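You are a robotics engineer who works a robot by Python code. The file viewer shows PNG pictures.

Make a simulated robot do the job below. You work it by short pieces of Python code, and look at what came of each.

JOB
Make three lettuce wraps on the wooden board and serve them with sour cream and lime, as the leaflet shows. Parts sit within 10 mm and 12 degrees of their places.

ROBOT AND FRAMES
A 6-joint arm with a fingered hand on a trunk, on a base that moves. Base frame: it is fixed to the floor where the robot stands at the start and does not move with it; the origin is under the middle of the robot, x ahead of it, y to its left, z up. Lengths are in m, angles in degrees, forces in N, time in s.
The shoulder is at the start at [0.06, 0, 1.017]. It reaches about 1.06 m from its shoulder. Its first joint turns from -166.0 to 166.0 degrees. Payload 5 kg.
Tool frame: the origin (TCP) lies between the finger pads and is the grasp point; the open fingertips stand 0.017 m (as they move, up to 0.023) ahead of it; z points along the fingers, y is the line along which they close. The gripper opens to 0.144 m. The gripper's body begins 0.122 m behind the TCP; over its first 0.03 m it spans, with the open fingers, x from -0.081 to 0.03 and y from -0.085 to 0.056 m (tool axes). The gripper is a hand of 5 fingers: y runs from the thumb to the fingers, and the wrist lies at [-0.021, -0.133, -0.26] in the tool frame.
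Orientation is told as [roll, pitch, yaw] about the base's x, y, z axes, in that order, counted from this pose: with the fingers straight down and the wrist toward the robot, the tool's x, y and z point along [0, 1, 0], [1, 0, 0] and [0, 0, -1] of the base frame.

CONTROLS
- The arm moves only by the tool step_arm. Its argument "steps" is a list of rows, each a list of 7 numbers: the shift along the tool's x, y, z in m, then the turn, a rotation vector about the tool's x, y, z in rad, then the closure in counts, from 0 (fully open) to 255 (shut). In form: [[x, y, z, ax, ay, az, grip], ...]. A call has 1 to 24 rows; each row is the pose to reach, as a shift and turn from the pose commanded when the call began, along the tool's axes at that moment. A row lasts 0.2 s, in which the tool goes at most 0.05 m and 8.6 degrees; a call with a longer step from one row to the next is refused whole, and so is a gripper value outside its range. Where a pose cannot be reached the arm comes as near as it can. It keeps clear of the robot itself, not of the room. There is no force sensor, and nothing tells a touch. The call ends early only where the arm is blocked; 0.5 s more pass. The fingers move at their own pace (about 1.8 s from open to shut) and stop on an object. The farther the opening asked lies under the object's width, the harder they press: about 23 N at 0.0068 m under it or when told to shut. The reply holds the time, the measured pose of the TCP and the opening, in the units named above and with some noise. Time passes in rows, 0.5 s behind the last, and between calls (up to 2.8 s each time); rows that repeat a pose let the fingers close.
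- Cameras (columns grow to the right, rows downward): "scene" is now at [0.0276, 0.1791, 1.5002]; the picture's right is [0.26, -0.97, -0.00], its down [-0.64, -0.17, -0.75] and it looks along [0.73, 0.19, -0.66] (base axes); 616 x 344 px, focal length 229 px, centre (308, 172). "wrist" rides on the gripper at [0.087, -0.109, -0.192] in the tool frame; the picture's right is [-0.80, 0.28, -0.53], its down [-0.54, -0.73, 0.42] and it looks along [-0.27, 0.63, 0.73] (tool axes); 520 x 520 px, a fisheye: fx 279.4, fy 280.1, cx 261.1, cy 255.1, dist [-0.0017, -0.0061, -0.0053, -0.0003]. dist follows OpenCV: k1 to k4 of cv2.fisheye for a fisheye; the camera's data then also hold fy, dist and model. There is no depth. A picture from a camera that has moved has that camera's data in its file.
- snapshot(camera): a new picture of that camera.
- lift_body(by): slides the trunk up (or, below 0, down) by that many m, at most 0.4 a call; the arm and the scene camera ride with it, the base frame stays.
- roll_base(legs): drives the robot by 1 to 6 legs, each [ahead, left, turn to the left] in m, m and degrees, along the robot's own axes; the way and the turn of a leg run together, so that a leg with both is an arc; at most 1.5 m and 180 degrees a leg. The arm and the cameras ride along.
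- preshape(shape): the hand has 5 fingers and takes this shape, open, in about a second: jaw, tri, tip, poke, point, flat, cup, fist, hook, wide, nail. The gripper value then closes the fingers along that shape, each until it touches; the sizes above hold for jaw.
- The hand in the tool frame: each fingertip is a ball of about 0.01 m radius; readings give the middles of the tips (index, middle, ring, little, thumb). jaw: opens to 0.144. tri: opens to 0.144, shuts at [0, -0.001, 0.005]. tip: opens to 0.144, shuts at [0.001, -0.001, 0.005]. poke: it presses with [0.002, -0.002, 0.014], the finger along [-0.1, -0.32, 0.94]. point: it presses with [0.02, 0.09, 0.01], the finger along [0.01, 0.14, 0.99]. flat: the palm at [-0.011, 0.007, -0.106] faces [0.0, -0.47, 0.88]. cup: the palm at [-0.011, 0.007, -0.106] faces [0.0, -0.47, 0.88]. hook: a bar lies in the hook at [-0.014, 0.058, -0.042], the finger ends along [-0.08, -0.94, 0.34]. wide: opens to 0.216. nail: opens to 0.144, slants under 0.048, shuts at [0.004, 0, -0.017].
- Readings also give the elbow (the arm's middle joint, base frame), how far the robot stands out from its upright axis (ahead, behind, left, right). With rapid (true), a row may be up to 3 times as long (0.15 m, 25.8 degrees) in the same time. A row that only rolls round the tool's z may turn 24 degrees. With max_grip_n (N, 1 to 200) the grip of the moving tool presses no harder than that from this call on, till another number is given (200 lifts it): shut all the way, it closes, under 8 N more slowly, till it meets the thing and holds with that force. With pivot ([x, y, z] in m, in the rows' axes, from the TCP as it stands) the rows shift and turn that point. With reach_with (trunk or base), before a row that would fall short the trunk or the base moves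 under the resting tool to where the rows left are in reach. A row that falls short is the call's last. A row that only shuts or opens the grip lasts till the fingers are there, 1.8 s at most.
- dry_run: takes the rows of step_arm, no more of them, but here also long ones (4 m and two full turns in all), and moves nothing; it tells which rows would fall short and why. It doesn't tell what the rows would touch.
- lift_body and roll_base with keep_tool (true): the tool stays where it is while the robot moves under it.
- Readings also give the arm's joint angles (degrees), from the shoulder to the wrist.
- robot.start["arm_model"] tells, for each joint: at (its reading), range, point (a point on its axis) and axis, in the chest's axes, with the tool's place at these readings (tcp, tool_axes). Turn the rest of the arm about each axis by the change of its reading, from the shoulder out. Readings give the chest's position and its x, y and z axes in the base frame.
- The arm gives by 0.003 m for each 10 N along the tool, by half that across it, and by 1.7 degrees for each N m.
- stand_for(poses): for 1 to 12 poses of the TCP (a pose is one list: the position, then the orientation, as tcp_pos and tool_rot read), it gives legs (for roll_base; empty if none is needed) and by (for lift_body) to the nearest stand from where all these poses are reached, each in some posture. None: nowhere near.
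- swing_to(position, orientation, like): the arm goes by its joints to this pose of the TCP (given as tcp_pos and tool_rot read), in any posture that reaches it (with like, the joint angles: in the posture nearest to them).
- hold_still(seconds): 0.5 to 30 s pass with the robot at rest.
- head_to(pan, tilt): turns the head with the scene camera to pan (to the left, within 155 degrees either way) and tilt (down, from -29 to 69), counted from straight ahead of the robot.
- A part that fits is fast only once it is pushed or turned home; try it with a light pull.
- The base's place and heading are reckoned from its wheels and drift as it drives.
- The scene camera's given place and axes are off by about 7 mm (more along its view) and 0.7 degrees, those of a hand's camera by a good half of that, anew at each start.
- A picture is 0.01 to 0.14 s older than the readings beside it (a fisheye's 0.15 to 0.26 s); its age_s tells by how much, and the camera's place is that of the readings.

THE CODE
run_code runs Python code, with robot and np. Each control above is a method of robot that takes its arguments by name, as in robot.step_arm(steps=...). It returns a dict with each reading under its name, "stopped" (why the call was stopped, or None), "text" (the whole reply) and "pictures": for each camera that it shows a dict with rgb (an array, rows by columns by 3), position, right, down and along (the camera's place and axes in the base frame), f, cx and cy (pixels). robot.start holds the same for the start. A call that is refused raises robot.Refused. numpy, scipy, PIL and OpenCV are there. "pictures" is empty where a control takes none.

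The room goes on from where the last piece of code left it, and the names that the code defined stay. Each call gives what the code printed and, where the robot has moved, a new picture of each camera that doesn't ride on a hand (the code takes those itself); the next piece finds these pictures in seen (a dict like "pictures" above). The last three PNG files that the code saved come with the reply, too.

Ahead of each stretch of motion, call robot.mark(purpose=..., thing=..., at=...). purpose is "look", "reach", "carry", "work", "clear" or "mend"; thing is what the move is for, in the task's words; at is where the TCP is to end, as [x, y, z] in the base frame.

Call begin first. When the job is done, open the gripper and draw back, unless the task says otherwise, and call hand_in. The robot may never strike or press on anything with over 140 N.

Request:
begin()

```text
The code runs in /workdir/runs/start0.
time_s: 0.0
tcp_pos: [0.4731, -0.2163, 0.9857]
tool_rot: [0.0, 0.0, 0.0]
opening: 0.1436
shape: jaw
fingertips: [[0.0101, 0.0807, 0.0048], [-0.0159, 0.0827, 0.0064], [-0.0388, 0.0836, -0.0001], [-0.0618, 0.0797, -0.0263], [0.0005, -0.0827, 0.0028]]
joint angles: [40.2, -10.5, 0.0, 123.8, 22.1, 49.5, -74.4]
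elbow: [0.0412, 0.0136, 1.372]
trunk travel left (down, up): [-0.426, 0.164]
robot x, y, heading: [-0.0039, -0.0016, 0.1]
stands out: [0.581, 0.319, 0.319, 0.319]
chest position: [0.0002, -0.0, 1.0169]
chest axes: [[1.0, 0.0, -0.0003], [0.0, 1.0, 0.0001], [0.0003, -0.0001, 1.0]]
head pan, tilt: [15.0, 41.3]
at 0 s; pictures: scene
```

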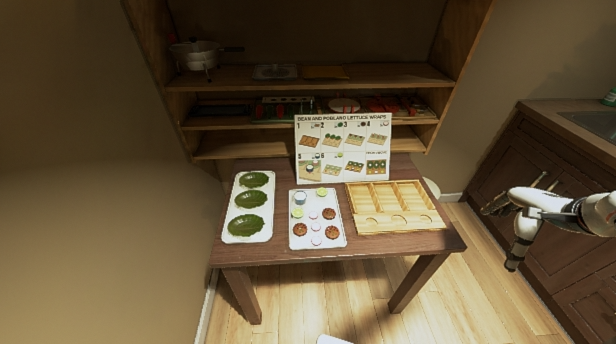

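```python
from PIL import Image
import cv2, json
print(robot.start.keys())
for k,v in robot.start.items():
    if k!='pictures': print(k, v)
s=robot.snapshot(camera='scene')
p=s['pictures']['scene']
print({k:v for k,v in p.items() if k!='rgb'})
im=Image.fromarray(p['rgb'])
im.crop((200,100,480,280)).resize((1400,900),Image.LANCZOS).save('a.png')
w=robot.snapshot(camera='wrist')['pictures']['wrist']
print({k:v for k,v in w.items() if k!='rgb'})
Image.fromarray(w['rgb']).resize((1040,1040),Image.LANCZOS).save('w.png')
```

```text
dict_keys(['stopped', 'text', 'time_s', 'tcp_pos', 'tool_rot', 'opening', 'shape', 'fingertips', 'joint angles', 'elbow', 'trunk travel left (down, up)', 'robot x, y, heading', 'stands out', 'chest position', 'chest axes', 'head pan, tilt', 'pictures', 'arm_model'])
stopped None
text time_s: 0.0
tcp_pos: [0.4731, -0.2163, 0.9857]
tool_rot: [0.0, 0.0, 0.0]
opening: 0.1436
shape: jaw
fingertips: [[0.0101, 0.0807, 0.0048], [-0.0159, 0.0827, 0.0064], [-0.0388, 0.0836, -0.0001], [-0.0618, 0.0797, -0.0263], [0.0005, -0.0827, 0.0028]]
joint angles: [40.2, -10.5, 0.0, 123.8, 22.1, 49.5, -74.4]
elbow: [0.0412, 0.0136, 1.372]
trunk travel left (down, up): [-0.426, 0.164]
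robot x, y, heading: [-0.0039, -0.0016, 0.1]
stands out: [0.581, 0.319, 0.319, 0.319]
chest position: [0.0002, -0.0, 1.0169]
chest axes: [[1.0, 0.0, -0.0003], [0.0, 1.0, 0.0001], [0.0003, -0.0001, 1.0]]
head pan, tilt: [15.0, 41.3]
time_s 0.0
tcp_pos [0.4731, -0.2163, 0.9857]
tool_rot [0.0, 0.0, 0.0]
opening 0.1436
shape jaw
fingertips [[0.0101, 0.0807, 0.0048], [-0.0159, 0.0827, 0.0064], [-0.0388, 0.0836, -0.0001], [-0.0618, 0.0797, -0.0263], [0.0005, -0.0827, 0.0028]]
joint angles [40.2, -10.5, 0.0, 123.8, 22.1, 49.5, -74.4]
elbow [0.0412, 0.0136, 1.372]
trunk travel left (down, up) [-0.426, 0.164]
robot x, y, heading [-0.0039, -0.0016, 0.1]
stands out [0.581, 0.319, 0.319, 0.319]
chest position [0.0002, -0.0, 1.0169]
chest axes [[1.0, 0.0, -0.0003], [0.0, 1.0, 0.0001], [0.0003, -0.0001, 1.0]]
head pan, tilt [15.0, 41.3]
arm_model {'at': [40.21, -10.52, 0.0, 123.77, 22.15, 49.46, -74.41], 'range': [[-164.0, 164.0], [-84.0, 118.0], [0.0, 0.0], [2.0, 147.0], [-164.0, 164.0], [-164.0, 164.0], [-172.0, 172.0]], 'point': [[0.0597, 0.0001, -0.1714], [0.0597, 0.0001, 0.0003], [0.0448, 0.0126, 0.1046], [0.0396, 0.0169, 0.3552], [0.1435, -0.0709, 0.3394], [0.3393, -0.2364, 0.2293], [0.3815, -0.2364, 0.1734]], 'axis': [[0.0003, -0.0001, -1.0], [0.6456, 0.7637, 0.0002], [0.0, 0.0, 0.0], [0.6456, 0.7637, 0.0002], [0.7018, -0.5932, -0.3945], [0.9671, 0.2326, 0.1028], [0.6021, 0.0, -0.7985]], 'slides': [False, False, False, False, False, False, False], 'tcp': [0.4727, -0.2151, -0.0309], 'tool_axes': [[0.0, 1.0, 0.0], [1.0, 0.0, 0.0003], [0.0003, 0.0, -1.0]]}
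{'position': array([0.0276, 0.1791, 1.5002]), 'right': array([ 2.591e-01, -9.659e-01, -2.000e-04]), 'down': array([-0.6377, -0.171 , -0.7511]), 'along': array([ 0.7254,  0.1947, -0.6602]), 'f': 229.4, 'cx': 308.0, 'cy': 172.0, 'age_s': 0.028}
{'position': array([ 0.3651, -0.129 ,  1.1785]), 'right': array([ 0.2829, -0.7968,  0.5341]), 'down': array([-0.726 , -0.5417, -0.4237]), 'along': array([ 0.6268, -0.2679, -0.7316]), 'f': 279.4, 'cx': 261.1, 'cy': 255.1, 'fy': 280.1, 'dist': array([-0.0017, -0.0061, -0.0053, -0.0003]), 'model': 'fisheye', 'age_s': 0.169}
at 0 s; pictures: a.png, w.png
```

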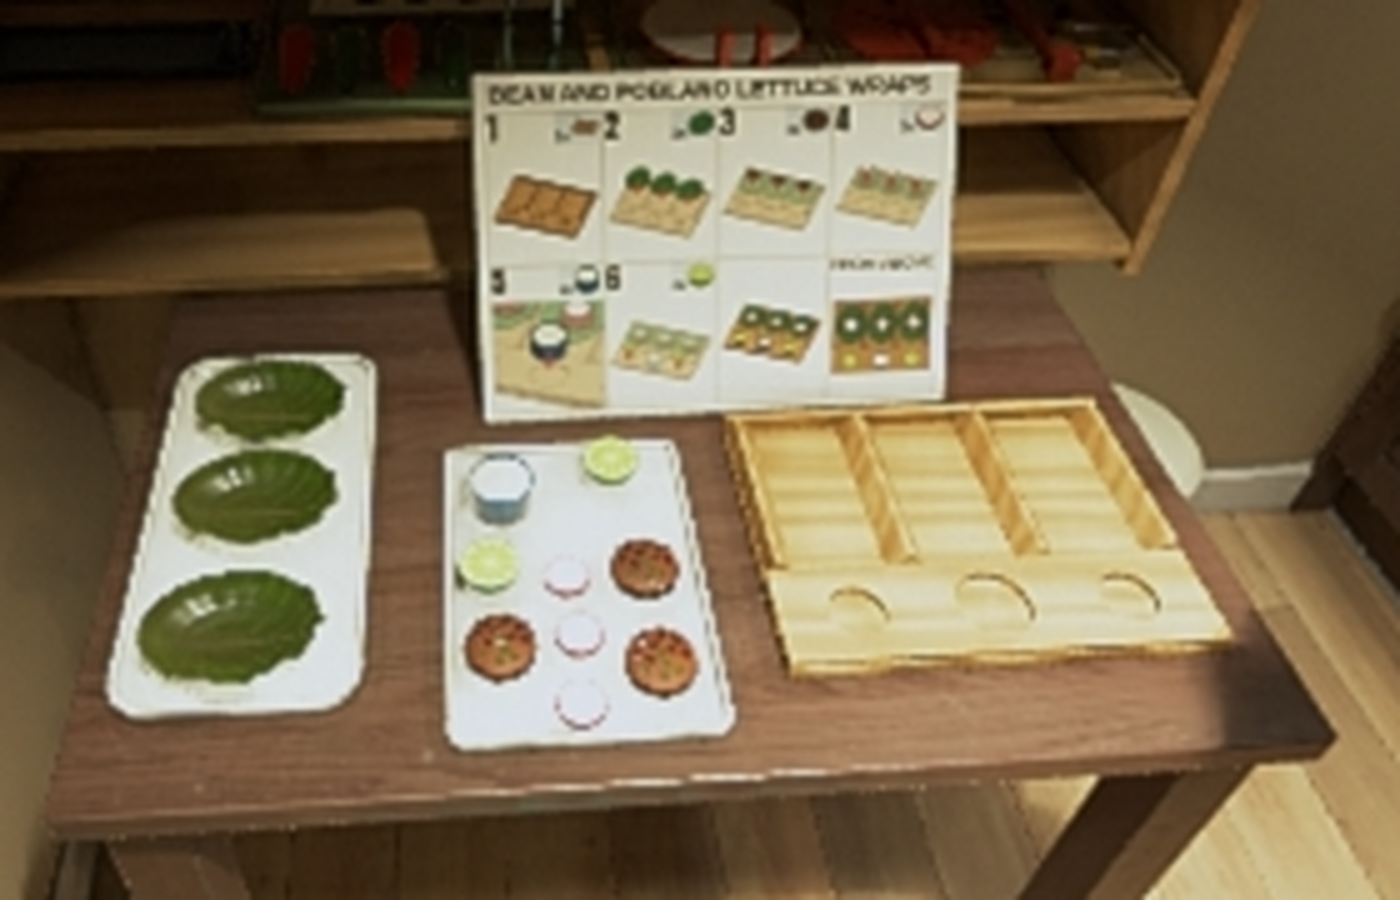

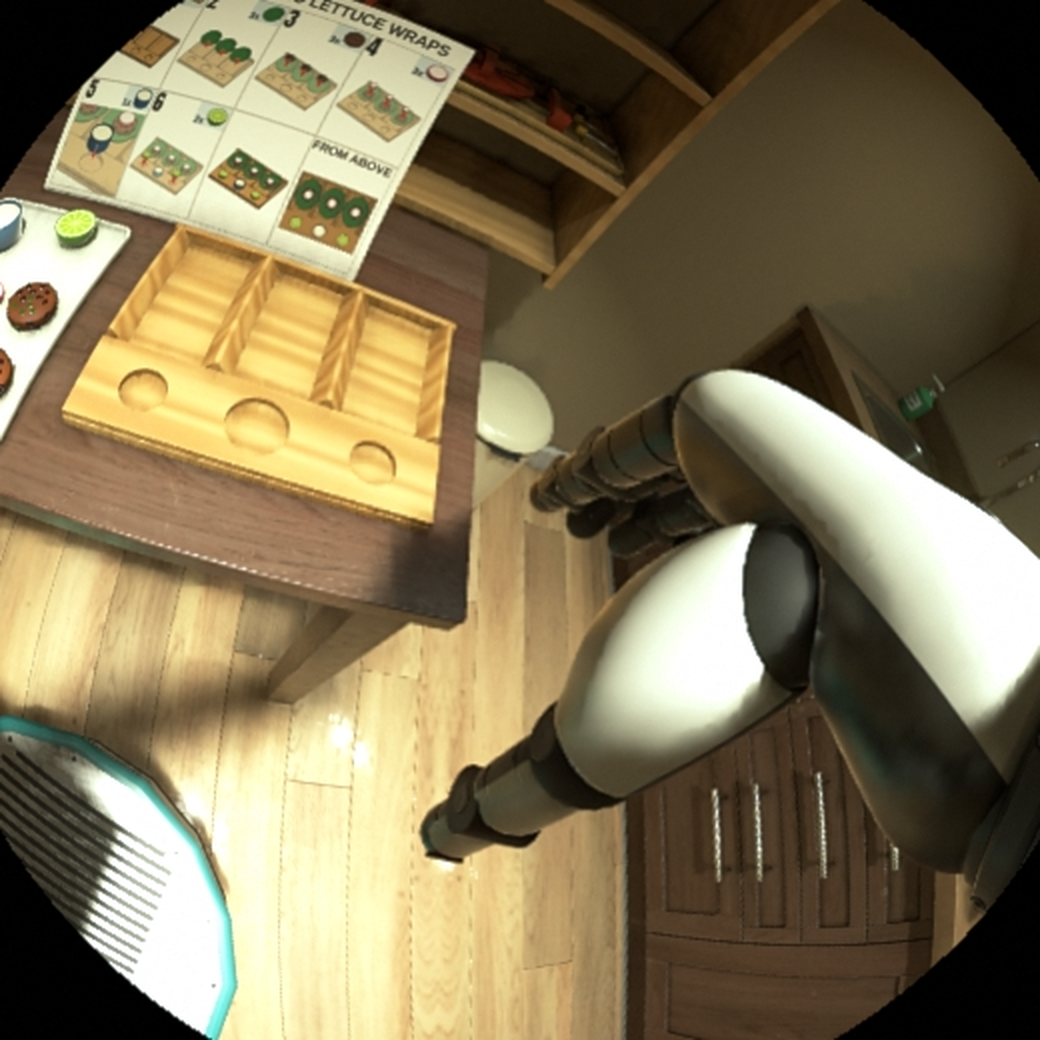

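```python
from scipy.spatial.transform import Rotation as Rot
def snap(cam,n=1):
    ps=[robot.snapshot(camera=cam)['pictures'][cam] for _ in range(n)]
    p=dict(ps[-1]); p['rgb']=np.mean([q['rgb'].astype(float) for q in ps],0).round().astype(np.uint8)
    for k in ['position','right','down','along']: p[k]=np.mean([q[k] for q in ps],0)
    return p
def camR(p): return np.array([p['right'],p['down'],p['along']]).T
def proj(p,P):
    P=np.asarray(P,float); c=(P-p['position'])@camR(p)
    if p.get('model')=='fisheye':
        r=np.hypot(c[...,0],c[...,1]); th=np.arctan2(r,c[...,2]); k=p['dist']
        td=th*(1+k[0]*th**2+k[1]*th**4+k[2]*th**6+k[3]*th**8)
        s=td/np.maximum(r,1e-9)
        return np.stack([p['f']*c[...,0]*s+p['cx'],p['fy']*c[...,1]*s+p['cy']],-1)
    return np.stack([p['f']*c[...,0]/c[...,2]+p['cx'],p['f']*c[...,1]/c[...,2]+p['cy']],-1)
def ray(p,uv):
    u,v=uv
    if p.get('model')=='fisheye':
        x=(u-p['cx'])/p['f']; y=(v-p['cy'])/p['fy']; td=np.hypot(x,y); k=p['dist']; th=td
        for _ in range(20): th=td/(1+k[0]*th**2+k[1]*th**4+k[2]*th**6+k[3]*th**8)
        d=np.array([x/td*np.sin(th),y/td*np.sin(th),np.cos(th)])
    else:
        d=np.array([(u-p['cx'])/p['f'],(v-p['cy'])/p['f'],1]); d/=np.linalg.norm(d)
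    return camR(p)@d
def onz(p,uv,z):
    d=ray(p,uv); return p['position']+d*(z-p['position'][2])/d[2]
def tri(obs):
    A=np.zeros((3,3));b=np.zeros(3)
    for p,uv in obs:
        d=ray(p,uv);M=np.eye(3)-np.outer(d,d);A+=M;b+=M@p['position']
    X=np.linalg.solve(A,b)
    return X,[np.round(proj(p,X)-uv,1) for p,uv in obs]
def crop(p,box,s,name,grid=10):
    x0,y0,x1,y1=box
    im=cv2.resize(p['rgb'][y0:y1,x0:x1],None,fx=s,fy=s,interpolation=cv2.INTER_CUBIC).copy()
    if grid:
        for x in range((x0+grid-1)//grid*grid,x1,grid):
            X=int((x-x0+.5)*s); cv2.line(im,(X,0),(X,8),(0,255,255),1); 
            if x%(2*grid)==0: cv2.putText(im,str(x),(X-12,22),0,.4,(0,255,255),1)
        for y in range((y0+grid-1)//grid*grid,y1,grid):
            Y=int((y-y0+.5)*s); cv2.line(im,(0,Y),(8,Y),(0,255,255),1); 
            if y%(2*grid)==0: cv2.putText(im,str(y),(10,Y+4),0,.4,(0,255,255),1)
    Image.fromarray(im).save(name)
S0=snap('scene',6); W0=snap('wrist',6)
crop(S0,(285,105,400,192),12,'a.png')
crop(W0,(15,0,245,145),6,'b.png')
crop(W0,(0,90,260,320),5,'c.png')
```

```text
at 0 s; pictures: a.png, b.png, c.png
```

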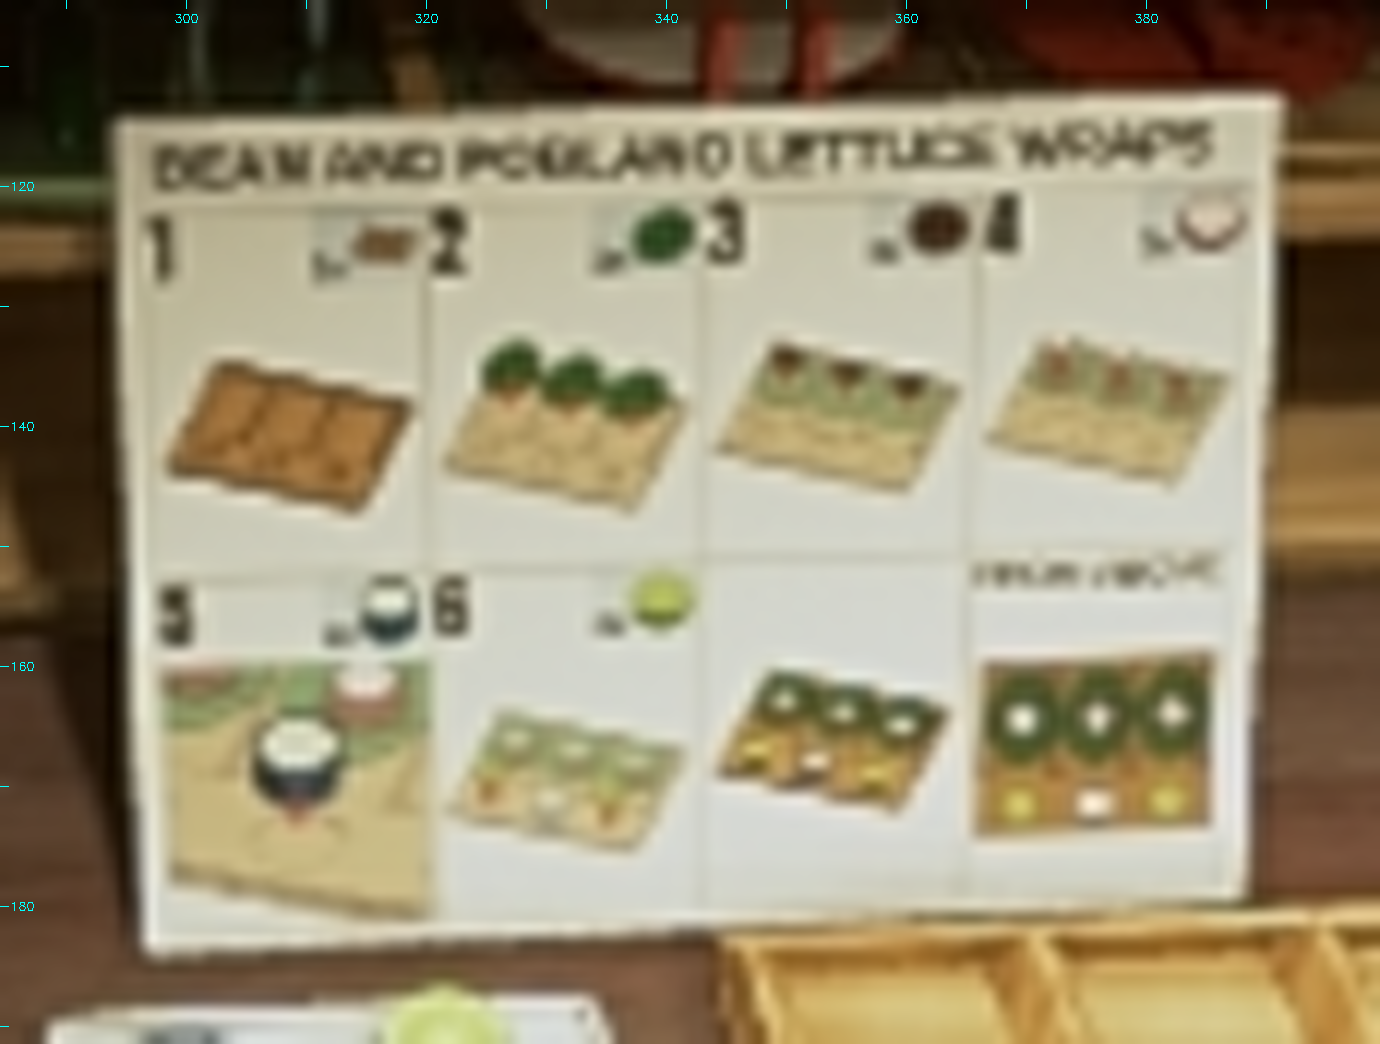

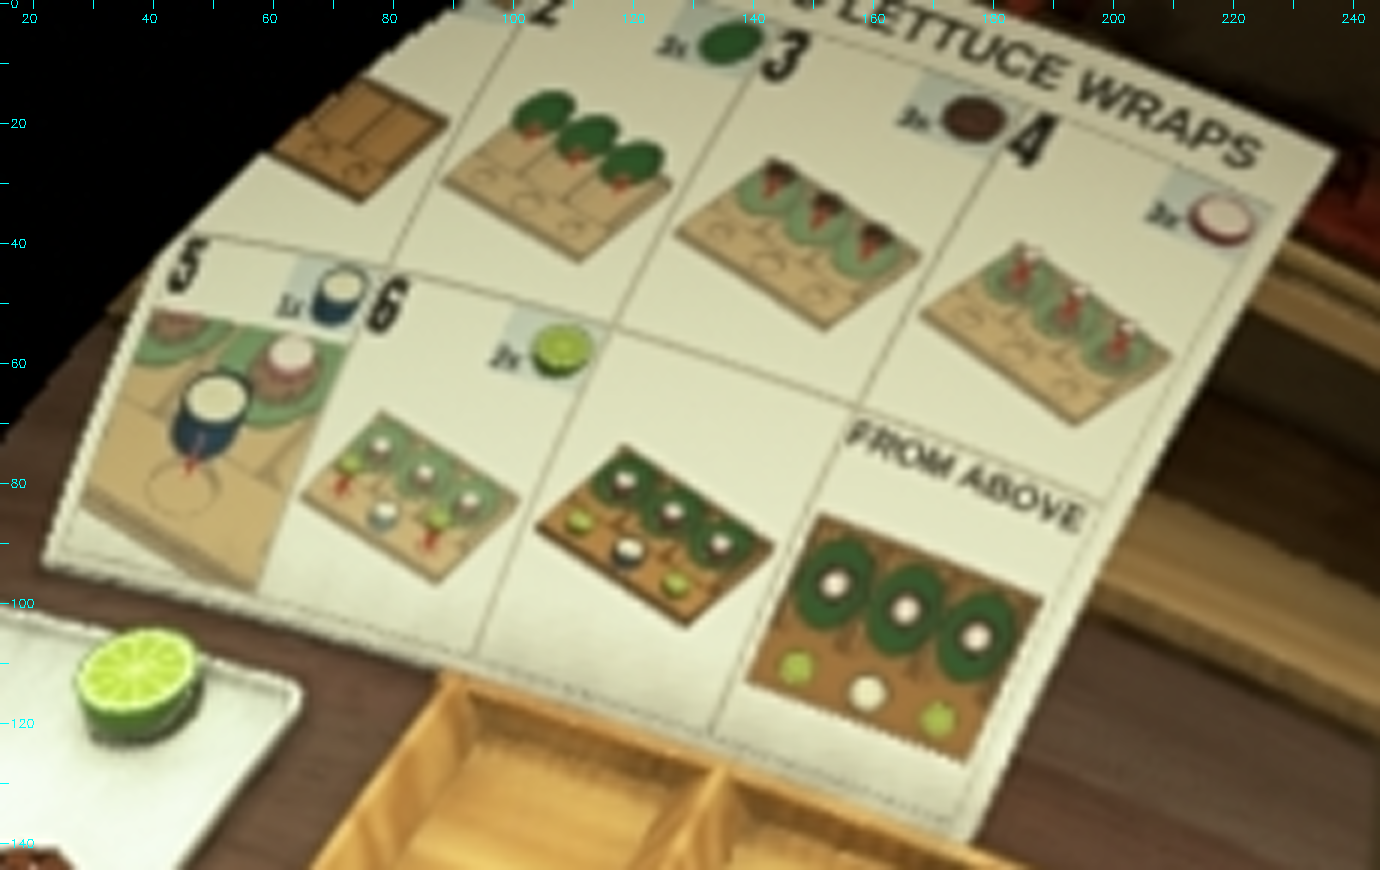

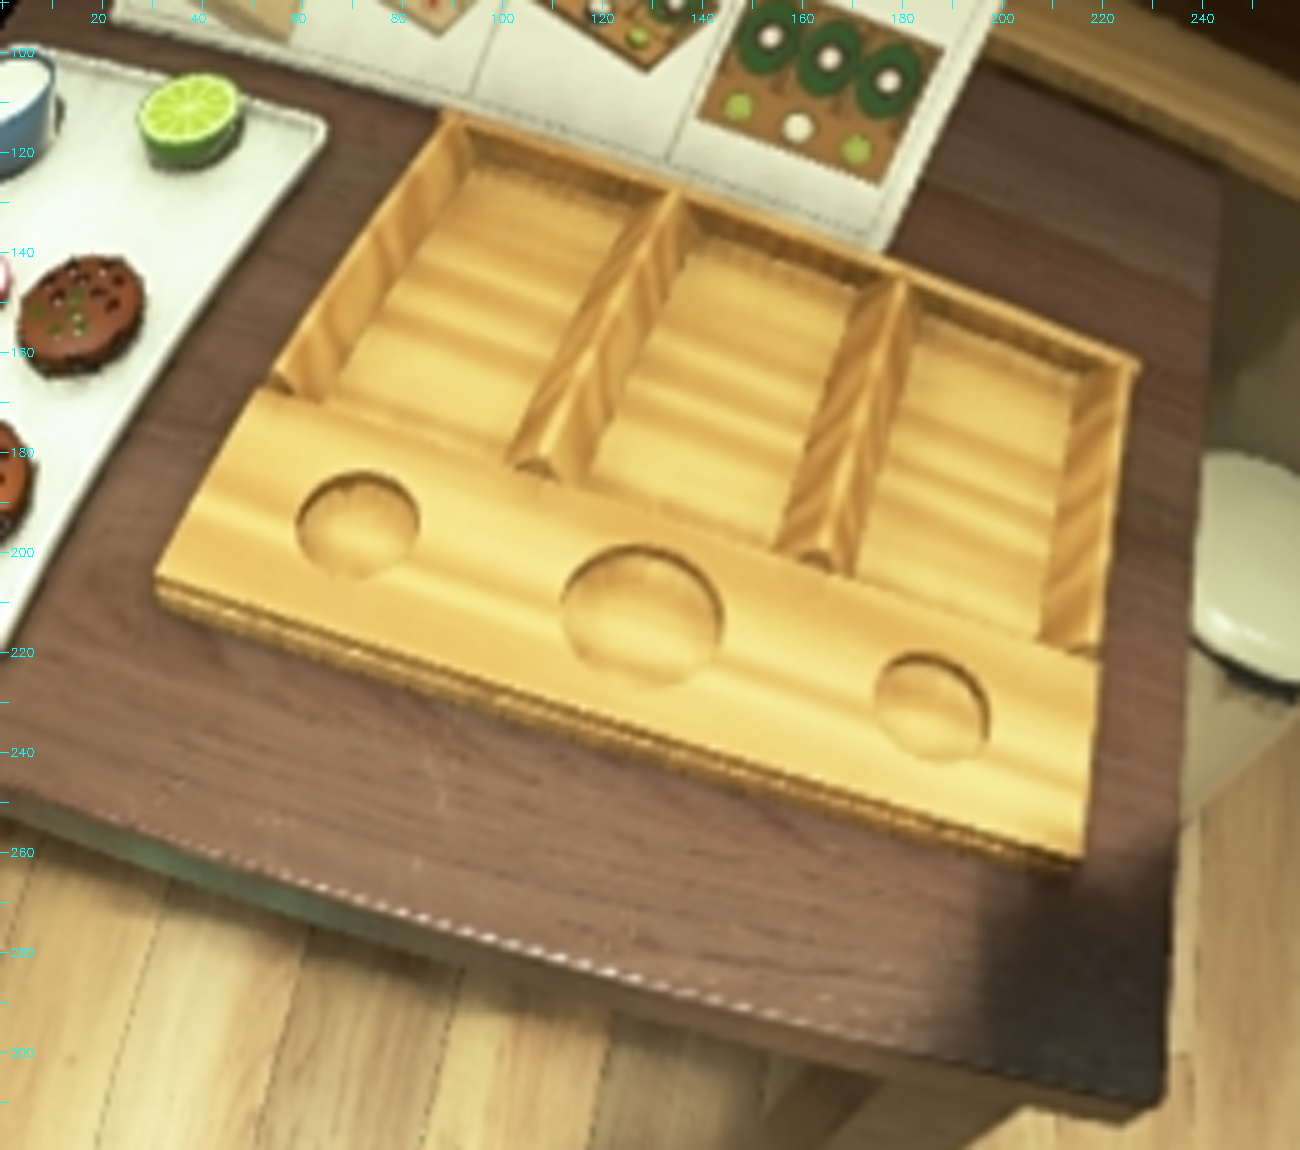

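```python
crop(S0,(335,170,475,265),10,'a.png')
crop(S0,(205,160,355,275),9,'b.png')
```

```text
at 0 s; pictures: a.png, b.png
```

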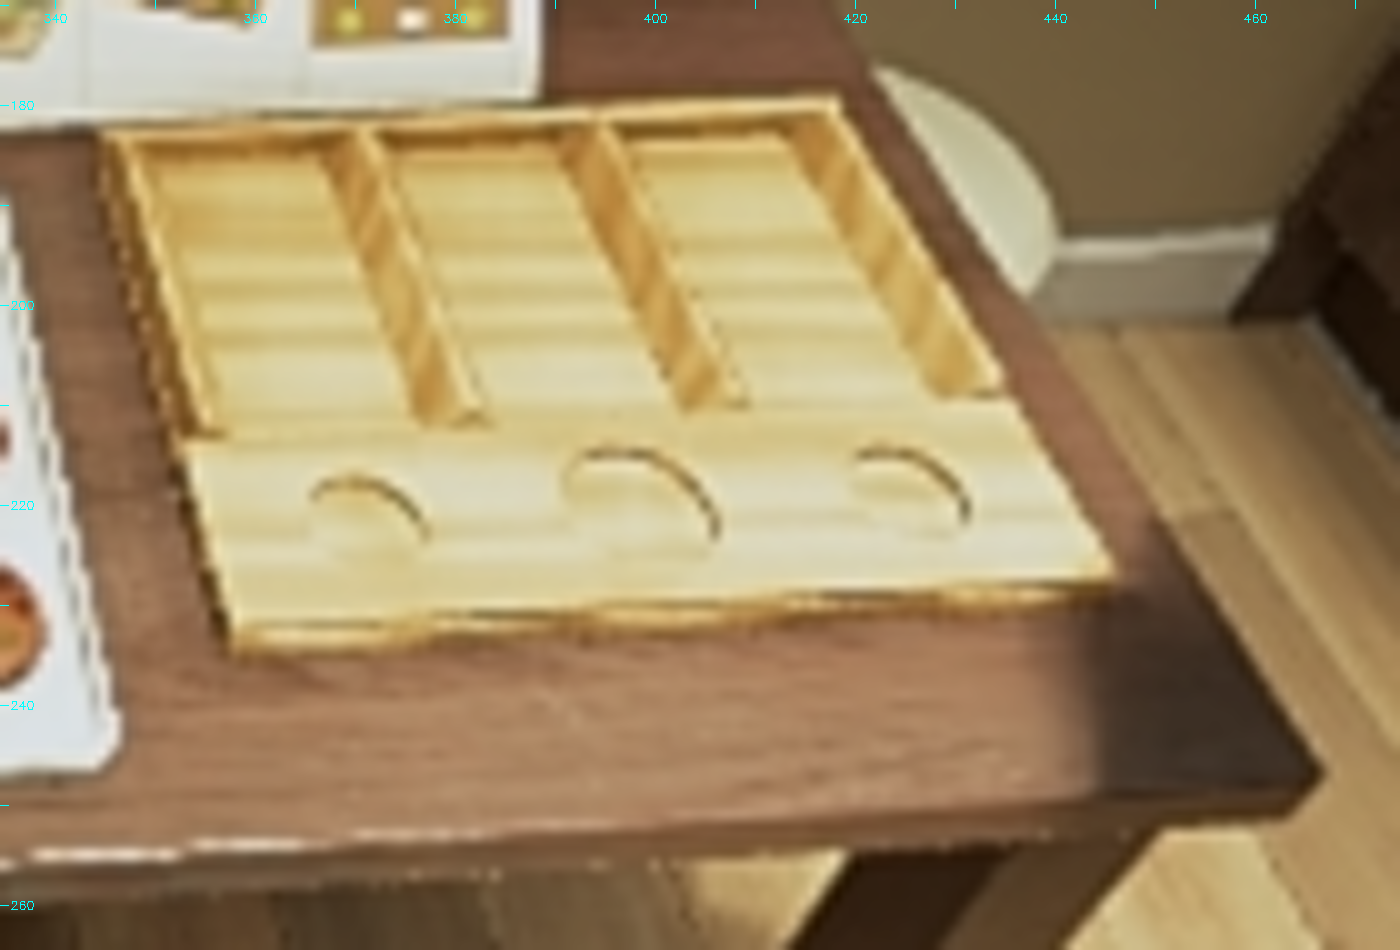

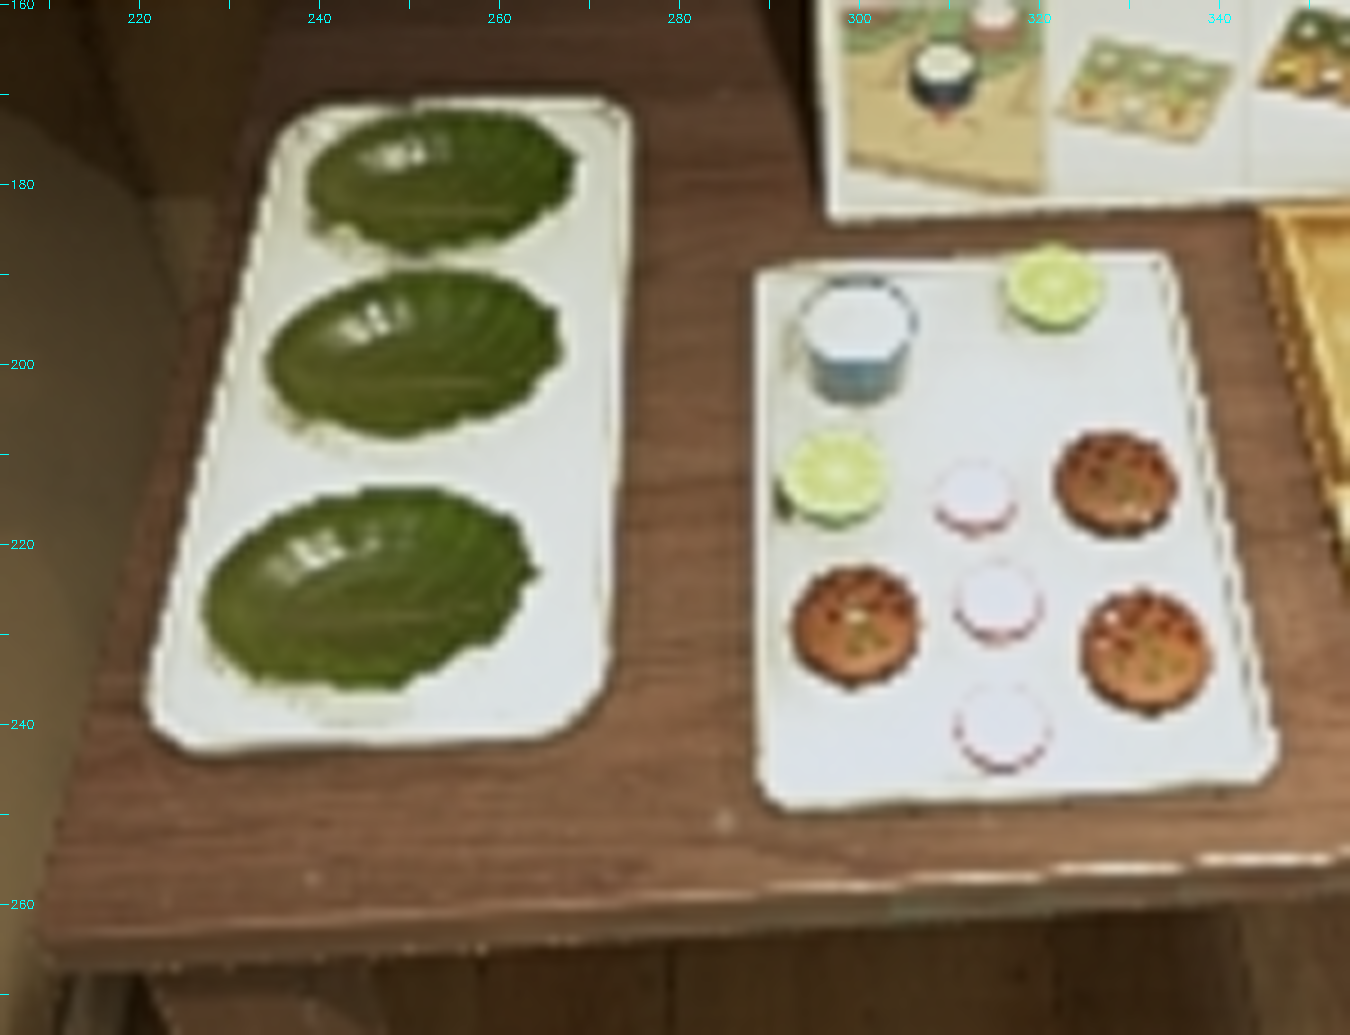

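```python
def c2(box,s,X,Y): return np.array([box[0]+X/s-.5,box[1]+Y/s-.5])
sa=lambda X,Y:c2((335,170),10,X,Y)
sb=lambda X,Y:c2((205,160),9,X,Y)
wc=lambda X,Y:c2((0,90),5,X,Y)
pts={'bFL':(sa(232,625),wc(157,572)),'bFR':(sa(1116,577),wc(1083,856)),'bBR':(sa(838,97),wc(1140,360)),'bBL':(sa(100,130),wc(445,112)),
'tabFR':(sa(1325,770),wc(1163,1098)),'lime':(sb(1053,286),wc(190,110)),'pat':(sb(1116,480),wc(82,311)),'hC':(sa(640,505),wc(641,615)),'hL':(sa(369,520),wc(357,525)),'hR':(sa(910,492),wc(932,706))}
for k,(a,b) in pts.items():
    X,e=tri([(S0,a),(W0,b)]); print(k,X.round(4),e)
wb=lambda X,Y:c2((15,0),6,X,Y); sl=lambda X,Y:c2((285,105),12,X,Y)
for k,(a,b) in {'lTR':(sl(1285,95),wb(1337,152)),'lBL':(sl(143,955),wb(42,563))}.items():
    X,e=tri([(S0,a),(W0,b)]); print(k,X.round(4),e)
```

```text
bFL [0.5373 0.1258 0.7745] [array([0.6, 2.7]), array([ 1.3, -5.8])]
bFR [ 0.6658 -0.2032  0.752 ] [array([0.9, 2.1]), array([ 0.5, -4.2])]
bBR [ 0.9146 -0.1156  0.7621] [array([-0.3,  1.2]), array([ 1.5, -1.7])]
bBL [0.7828 0.2128 0.7757] [array([-0.2,  2.1]), array([ 2.2, -3.8])]
tabFR [ 0.5931 -0.2629  0.7568] [array([2.5, 2.4]), array([-1.5, -5.4])]
lime [0.6973 0.2995 0.7818] [array([-0.1,  2.2]), array([ 2., -4.])]
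pat [0.5981 0.2477 0.7714] [array([0.1, 2.6]), array([ 1.8, -5. ])]
hC [ 0.6365 -0.021   0.7695] [array([0.5, 2.5]), array([ 1.4, -5.2])]
hL [0.5972 0.0805 0.7748] [array([0.4, 2.6]), array([ 1.6, -5.6])]
hR [ 0.6789 -0.1259  0.7613] [array([0.5, 2.1]), array([ 1.2, -4.3])]
lTR [1.0273 0.0661 1.0245] [array([-0.5,  0.7]), array([ 1.5, -0.7])]
lBL [0.7321 0.4239 0.7602] [array([-0.2,  2.1]), array([ 1.9, -3.6])]
at 0 s; pictures: none, as the robot has not moved
```

```python
def ortho(p,z,cx,cy,w,h,res,ang=0,name=None,grid=0.05):
    a=np.radians(ang); ex=np.array([np.cos(a),np.sin(a)]); ey=np.array([-np.sin(a),np.cos(a)])
    W=int(w/res);H=int(h/res)
    U,V=np.meshgrid(np.arange(W),np.arange(H))
    lx=cx+(H/2-V)*res; ly=cy+(W/2-U)*res   # coordinates in the turned frame
    P=np.stack([lx*ex[0]+ly*ey[0],lx*ex[1]+ly*ey[1],np.full(U.shape,z)],-1)
    uv=proj(p,P).astype(np.float32)
    im=cv2.remap(p['rgb'],uv[...,0],uv[...,1],cv2.INTER_CUBIC).copy()
    if grid:
        for gx in np.arange(np.ceil((cx-h/2)/grid)*grid,cx+h/2,grid):
            Y=int(round(H/2-(gx-cx)/res)); cv2.putText(im,'%.2f'%gx,(0,Y+4),0,.4,(0,255,255),1)
            for gy in np.arange(np.ceil((cy-w/2)/grid)*grid,cy+w/2,grid):
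                X=int(round(W/2-(gy-cy)/res)); cv2.drawMarker(im,(X,Y),(255,0,255),0,7,1); cv2.putText(im,'%.2f'%gy,(X-14,12),0,.4,(0,255,255),1)
    if name: Image.fromarray(im).save(name)
    return im
_=ortho(S0,0.765,0.72,0.05,1.1,0.65,0.0008,20,'a.png')
_=ortho(W0,0.765,0.72,0.05,1.1,0.65,0.0008,20,'b.png')
```

```text
at 0 s; pictures: a.png, b.png
```

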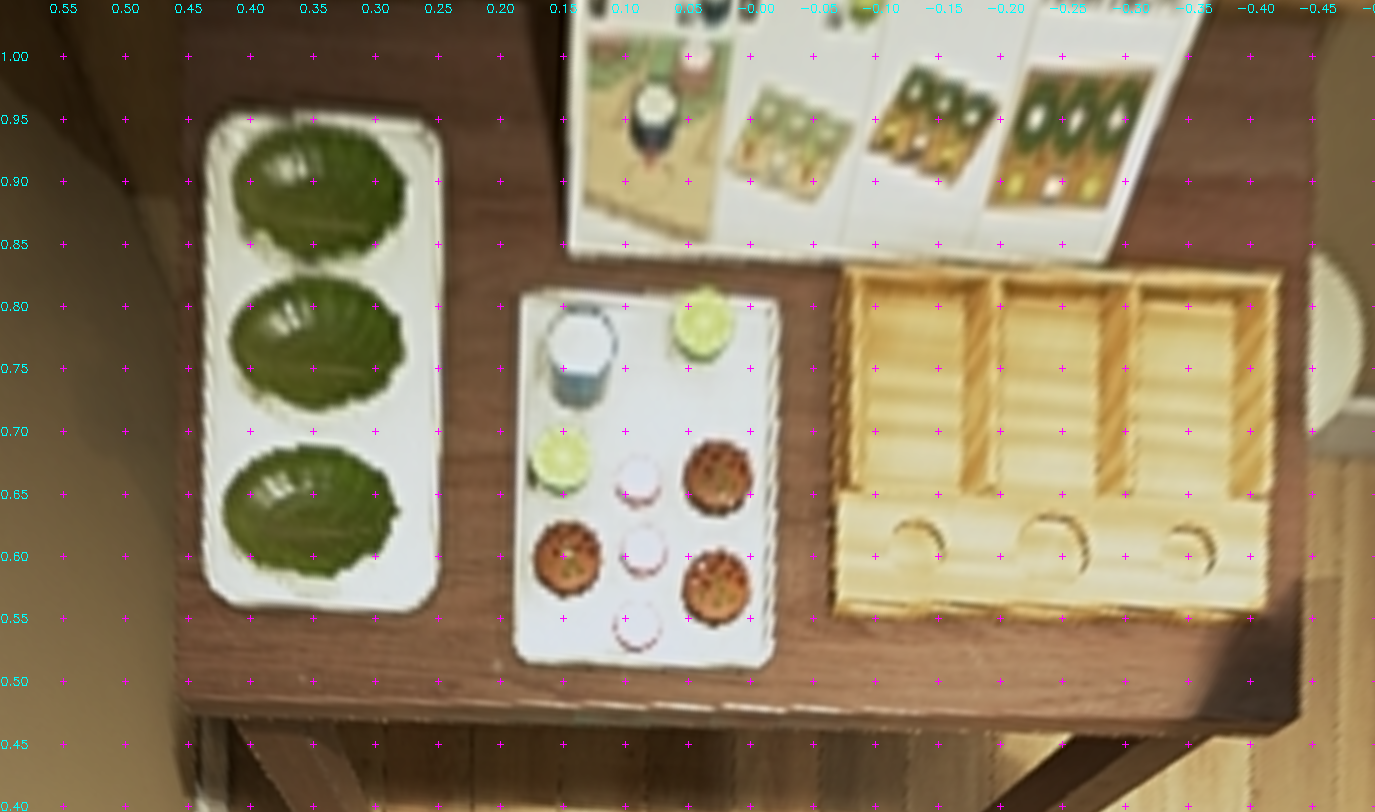

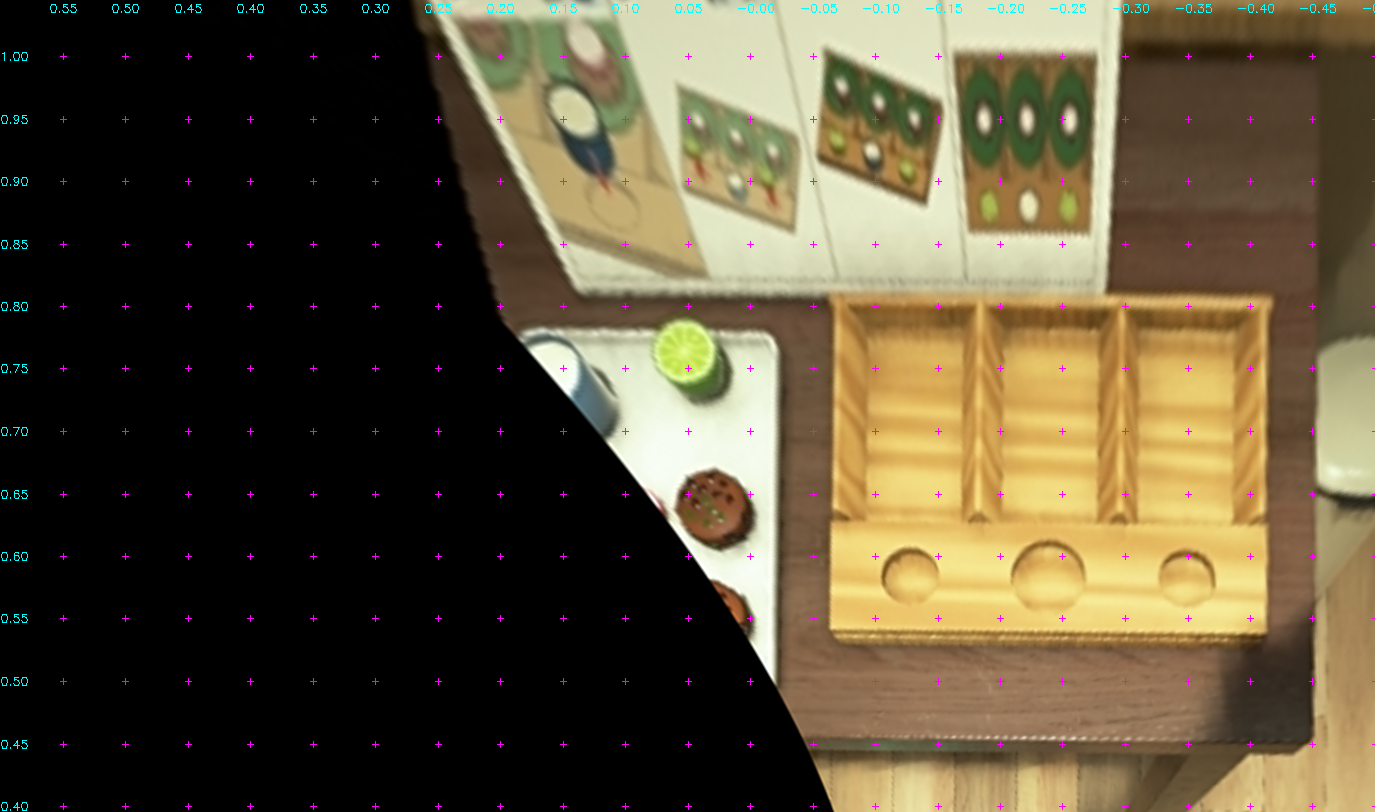

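```python
TA=19.6
Rz=lambda a:Rot.from_euler('z',a,degrees=True).as_matrix()
RT=Rz(TA)
T2B=lambda p:RT@np.asarray(p,float)
B2T=lambda p:RT.T@np.asarray(p,float)
R0=np.array([[0,1,0],[1,0,0],[0,0,-1.]]).T
def rpy2R(r): return Rot.from_euler('xyz',r,degrees=True).as_matrix()@R0
def R2rpy(R): return Rot.from_matrix(R@R0.T).as_euler('xyz',degrees=True)
AM=robot.start['arm_model']
def fk(q,chest=np.array([0,0,1.0169]),CA=np.eye(3)):
    R=np.eye(3);t=np.zeros(3);pts=[]
    for i in range(7):
        p=np.array(AM['point'][i]);a=np.array(AM['axis'][i])
        pts.append(CA@(R@p+t)+chest)
        if np.linalg.norm(a)<.5: continue
        Ri=Rot.from_rotvec(a/np.linalg.norm(a)*np.radians(q[i]-AM['at'][i])).as_matrix()
        t=R@(p-Ri@p)+t;R=R@Ri
    return CA@(R@np.array(AM['tcp'])+t)+chest, CA@R@np.array(AM['tool_axes']).T, np.array(pts)
from scipy.optimize import least_squares
idx=[0,1,3,4,5,6]
lo=np.array([AM['range'][i][0] for i in idx]);hi=np.array([AM['range'][i][1] for i in idx])
def ik(P,R,q0,chest=np.array([0,0,1.0169])):
    def f(x):
        q=np.zeros(7);q[idx]=x;p,r,_=fk(q,chest)
        return np.r_[(p-P)*5,Rot.from_matrix(r@R.T).as_rotvec()]
    s=least_squares(f,np.clip(np.array(q0)[idx],lo+.01,hi-.01),bounds=(lo,hi))
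    q=np.zeros(7);q[idx]=s.x
    return q,np.linalg.norm(s.fun)
q0=robot.start['joint angles']
def chain(poses,q0,n=8,chest=np.array([0,0,1.0169])):
    q=np.array(q0);p0,r0,_=fk(q,chest)
    for nm,P,yaw in poses:
        P=T2B(P);R=rpy2R([0,0,yaw+TA]) if np.isscalar(yaw) else yaw
        rv=Rot.from_matrix(R@r0.T).as_rotvec();em=0
        for s in np.linspace(0,1,n+1)[1:]:
            q,e=ik(p0+(P-p0)*s,Rot.from_rotvec(rv*s).as_matrix()@r0,q,chest);em=max(em,e)
        pts=fk(q,chest)[2]
        print(nm,q.round(0),'err %.3f %.3f'%(e,em),'elbow',B2T(pts[3]).round(2),'w',B2T(pts[5]).round(2),B2T(pts[6]).round(2))
        p0,r0=P,R
chain([('l1',[.62,.35,.77],0),('s1+90',[.70,-.125,.78],90),('l2',[.75,.35,.77],0),('s2+90',[.70,-.24,.78],90),('l3',[.88,.35,.77],0),('s3+90',[.70,-.35,.78],90),('l3 90',[.88,.35,.77],90),('l1 90',[.62,.35,.77],90),('s3 0',[.70,-.35,.78],0),('s3 -90',[.70,-.35,.78],-90),('s1 -90',[.70,-.125,.78],-90)],q0)
crop(S0,(100,130,330,344),5,'a.png')
for _ in range(3):
    r=robot.snapshot(camera='wrist'); print(r['text'][:400], r['pictures']['wrist']['position'])
```

```text
l1 [-59.  34.   0. 100. -65.  31.  79.] err 0.000 0.000 elbow [0.24 0.13 1.29] w [0.49 0.33 1.03] [0.53 0.33 0.97]
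s1+90 [   0.   57.    0.   58.    5.   98. -150.] err 0.000 0.000 elbow [ 0.36 -0.13  1.18] w [ 0.72 -0.26  1.04] [ 0.72 -0.22  0.98]
l2 [-51.  49.   0.  73. -48.  35.  52.] err 0.000 0.000 elbow [0.31 0.14 1.22] w [0.62 0.33 1.03] [0.66 0.33 0.97]
s2+90 [   8.   70.    0.   34.   -7.  116. -159.] err 0.000 0.000 elbow [ 0.36 -0.18  1.1 ] w [ 0.72 -0.37  1.04] [ 0.72 -0.33  0.98]
l3 [-46.  83.   0.  12. -36.  61.  18.] err 0.017 0.017 elbow [0.37 0.14 1.02] w [0.74 0.33 1.03] [0.78 0.33 0.97]
s3+90 [  15.   81.    0.   12.  -14.  127. -167.] err 0.125 0.125 elbow [ 0.35 -0.22  1.03] w [ 0.68 -0.46  1.05] [ 0.69 -0.42  0.99]
l3 90 [ -36.   84.    0.   12.   18.   73. -103.] err 0.313 0.313 elbow [0.4  0.08 1.02] w [0.79 0.19 1.02] [0.81 0.24 0.97]
l1 90 [ -42.   45.    0.   81.   32.   57. -114.] err 0.000 0.223 elbow [0.31 0.08 1.24] w [0.64 0.22 1.03] [0.64 0.26 0.97]
s3 0 [ 15.  42.   0.  84.  36.  34. -78.] err 0.000 0.000 elbow [ 0.28 -0.17  1.25] w [ 0.57 -0.37  1.04] [ 0.61 -0.37  0.98]
s3 -90 [ -2.  47.   0.  75. -62.  64.  81.] err 0.000 0.000 elbow [ 0.33 -0.11  1.23] w [ 0.68 -0.22  1.04] [ 0.68 -0.26  0.98]
s1 -90 [-22.  43.   0.  83. -63.  75.  95.] err 0.000 0.000 elbow [ 0.32 -0.01  1.25] w [0.68 0.01 1.04] [ 0.68 -0.03  0.98]
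taken [ 0.3651 -0.129   1.1785]
taken [ 0.3651 -0.129   1.1785]
taken [ 0.3651 -0.129   1.1785]
at 0 s; pictures: a.png
```

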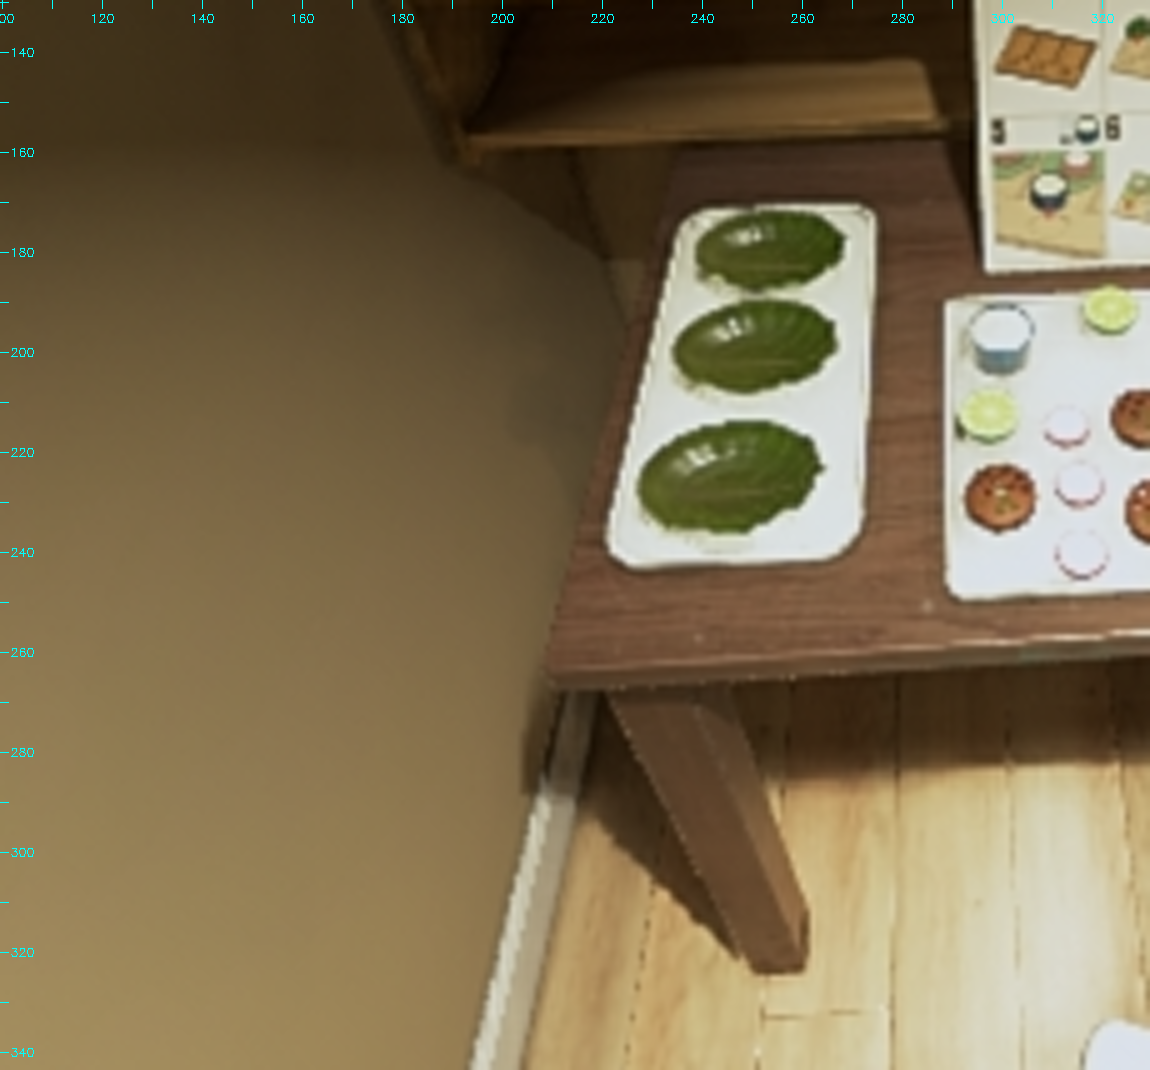

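```python
f=lambda X,Y:c2((100,130),5,X,Y)
for nm,uv in [('base1',f(525,1065)),('base2',f(578,795)),('legL',f(752,972)),('legR',f(805,970)),('robot',f(1130,1022))]:
    print(nm,B2T(onz(S0,uv,0)).round(3))
for nm,uv in [('legRR',(392,315)),('cab',(458,201)),('cab2',(565,344))]:
    print(nm,B2T(onz(S0,uv,0)).round(3))
X,e=tri([(S0,(427,153)),(W0,(275,143))]);print('shelf corner',B2T(X),e)
print('shelf left',B2T(onz(S0,f(465,160),X[2])))
print(B2T([1.0273,0.0661,1.0245]),B2T([0.7321,0.4239,0.7602]))
```

```text
base1 [0.45  0.688 0.   ]
base2 [0.73  0.693 0.   ]
legL [0.518 0.454 0.   ]
legR [0.515 0.395 0.   ]
robot [0.437 0.035 0.   ]
legRR [ 0.497 -0.362  0.   ]
cab [ 1.304 -1.241  0.   ]
cab2 [ 0.289 -1.235  0.   ]
shelf corner [ 1.08425621 -0.60153518  0.71061253] [array([-0.5,  0.8]), array([ 1.3, -0.9])]
shelf left [1.11962166 0.71414466 0.71061253]
[ 0.98994897 -0.2823394   1.0245    ] [0.83187818 0.15375406 0.7602    ]
at 0 s; pictures: none, as the robot has not moved
```

```python
def chain2(poses,q0,n=8,chest=np.array([0.11,0,1.0169])):
    q=np.array(q0);p0,r0,_=fk(q,chest)
    for nm,P,yaw in poses:
        P=np.array(P);R=rpy2R([0,0,yaw]) if np.isscalar(yaw) else yaw
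        rv=Rot.from_matrix(R@r0.T).as_rotvec();em=0;q6=[]
        for s in np.linspace(0,1,n+1)[1:]:
            q,e=ik(p0+(P-p0)*s,Rot.from_rotvec(rv*s).as_matrix()@r0,q,chest);em=max(em,e);q6.append(q[5])
        pts=fk(q,chest)[2]
        print(nm,q.round(0),'err %.3f %.3f'%(e,em),'minq6 %.0f'%min(q6),'elbow',(pts[3]).round(2),'w',(pts[5]).round(2),(pts[6]).round(2))
        p0,r0=P,R
for y in (90,-90):
  chain2([('l1',[.62,.35,.77],0),('s1',[.70,-.125,.78],y),('l2',[.75,.35,.77],0),('s2',[.70,-.24,.78],y),('l3',[.88,.35,.77],0),('s3',[.70,-.35,.78],y),('p',[.55,.03,.77],0),('s3',[.70,-.35,.78],0),('h',[.58,-.24,.78],0),('p',[.53,.09,.76],90),('s3',[.70,-.35,.78],90)],q0);print()
```

```text
l1 [-46.  23.   0. 119. -77.  32.  98.] err 0.000 0.000 minq6 17 elbow [0.29 0.12 1.33] w [0.49 0.33 1.03] [0.53 0.33 0.97]
s1 [  25.   41.    0.   87. -120.  -87.   74.] err 0.000 0.000 minq6 -87 elbow [ 0.41 -0.11  1.26] w [ 0.72 -0.26  1.04] [ 0.72 -0.22  0.98]
l2 [-36.  34.   0. 100. -64.  29.  76.] err 0.000 0.000 minq6 -74 elbow [0.36 0.14 1.29] w [0.62 0.33 1.03] [0.66 0.33 0.97]
s2 [  34.   49.    0.   72. -119. -100.   76.] err 0.000 0.000 minq6 -100 elbow [ 0.41 -0.16  1.22] w [ 0.72 -0.37  1.04] [ 0.72 -0.33  0.98]
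l3 [ -22.   45.    0.   87. -152.   -4.  172.] err 0.320 0.320 minq6 -84 elbow [0.43 0.11 1.24] w [0.73 0.23 1.  ] [0.78 0.25 0.95]
s3 [  41.   63.    0.   46. -113. -118.   85.] err 0.000 0.122 minq6 -118 elbow [ 0.42 -0.22  1.14] w [ 0.72 -0.48  1.04] [ 0.72 -0.44  0.98]
p [ -2.   0.   0. 147. -22.   3.  22.] err 0.145 0.145 minq6 -98 elbow [0.21 0.   1.37] w [0.47 0.01 1.05] [0.5  0.01 0.99]
s3 [  43.   32.    0.  102. -115.  -34.   99.] err 0.000 0.082 minq6 -34 elbow [ 0.33 -0.15  1.3 ] w [ 0.57 -0.37  1.04] [ 0.61 -0.37  0.98]
h [ 43.  12.   0. 133. -96. -29.  75.] err 0.000 0.000 minq6 -33 elbow [ 0.25 -0.08  1.35] w [ 0.45 -0.26  1.04] [ 0.49 -0.26  0.98]
p [   6.   16.    0.  132. -113.  -59.   59.] err 0.000 0.000 minq6 -59 elbow [ 0.3  -0.01  1.35] w [ 0.55 -0.04  1.02] [ 0.55 -0.    0.96]
s3 [  41.   63.    0.   46. -113. -118.   85.] err 0.000 0.000 minq6 -118 elbow [ 0.42 -0.22  1.14] w [ 0.72 -0.48  1.04] [ 0.72 -0.44  0.98]

l1 [-46.  23.   0. 119. -77.  32.  98.] err 0.000 0.000 minq6 17 elbow [0.29 0.12 1.33] w [0.49 0.33 1.03] [0.53 0.33 0.97]
s1 [ -1.  28.   0. 109. -65.  64. 106.] err 0.000 0.000 minq6 37 elbow [0.37 0.   1.31] w [0.68 0.01 1.04] [ 0.68 -0.03  0.98]
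l2 [-36.  34.   0. 100. -64.  29.  76.] err 0.000 0.000 minq6 29 elbow [0.36 0.14 1.29] w [0.62 0.33 1.03] [0.66 0.33 0.97]
s2 [ 12.  29.   0. 107. -67.  57. 100.] err 0.000 0.000 minq6 33 elbow [ 0.37 -0.04  1.31] w [ 0.68 -0.11  1.04] [ 0.68 -0.15  0.98]
l3 [-30.  50.   0.  72. -46.  35.  49.] err 0.000 0.000 minq6 35 elbow [0.43 0.15 1.22] w [0.75 0.33 1.03] [0.79 0.33 0.97]
s3 [ 23.  33.   0. 100. -66.  51.  92.] err 0.000 0.000 minq6 34 elbow [ 0.38 -0.09  1.29] w [ 0.68 -0.22  1.04] [ 0.68 -0.26  0.98]
p [ -2.   0.   0. 147. -22.   3.  22.] err 0.145 0.145 minq6 3 elbow [0.21 0.   1.37] w [0.47 0.01 1.05] [0.5  0.01 0.99]
s3 [  43.   32.    0.  102. -115.  -34.   99.] err 0.000 0.082 minq6 -34 elbow [ 0.33 -0.15  1.3 ] w [ 0.57 -0.37  1.04] [ 0.61 -0.37  0.98]
h [ 43.  12.   0. 133. -96. -29.  75.] err 0.000 0.000 minq6 -33 elbow [ 0.25 -0.08  1.35] w [ 0.45 -0.26  1.04] [ 0.49 -0.26  0.98]
p [   6.   16.    0.  132. -113.  -59.   59.] err 0.000 0.000 minq6 -59 elbow [ 0.3  -0.01  1.35] w [ 0.55 -0.04  1.02] [ 0.55 -0.    0.96]
s3 [  41.   63.    0.   46. -113. -118.   85.] err 0.000 0.000 minq6 -118 elbow [ 0.42 -0.22  1.14] w [ 0.72 -0.48  1.04] [ 0.72 -0.44  0.98]
at 0 s; pictures: none, as the robot has not moved
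```

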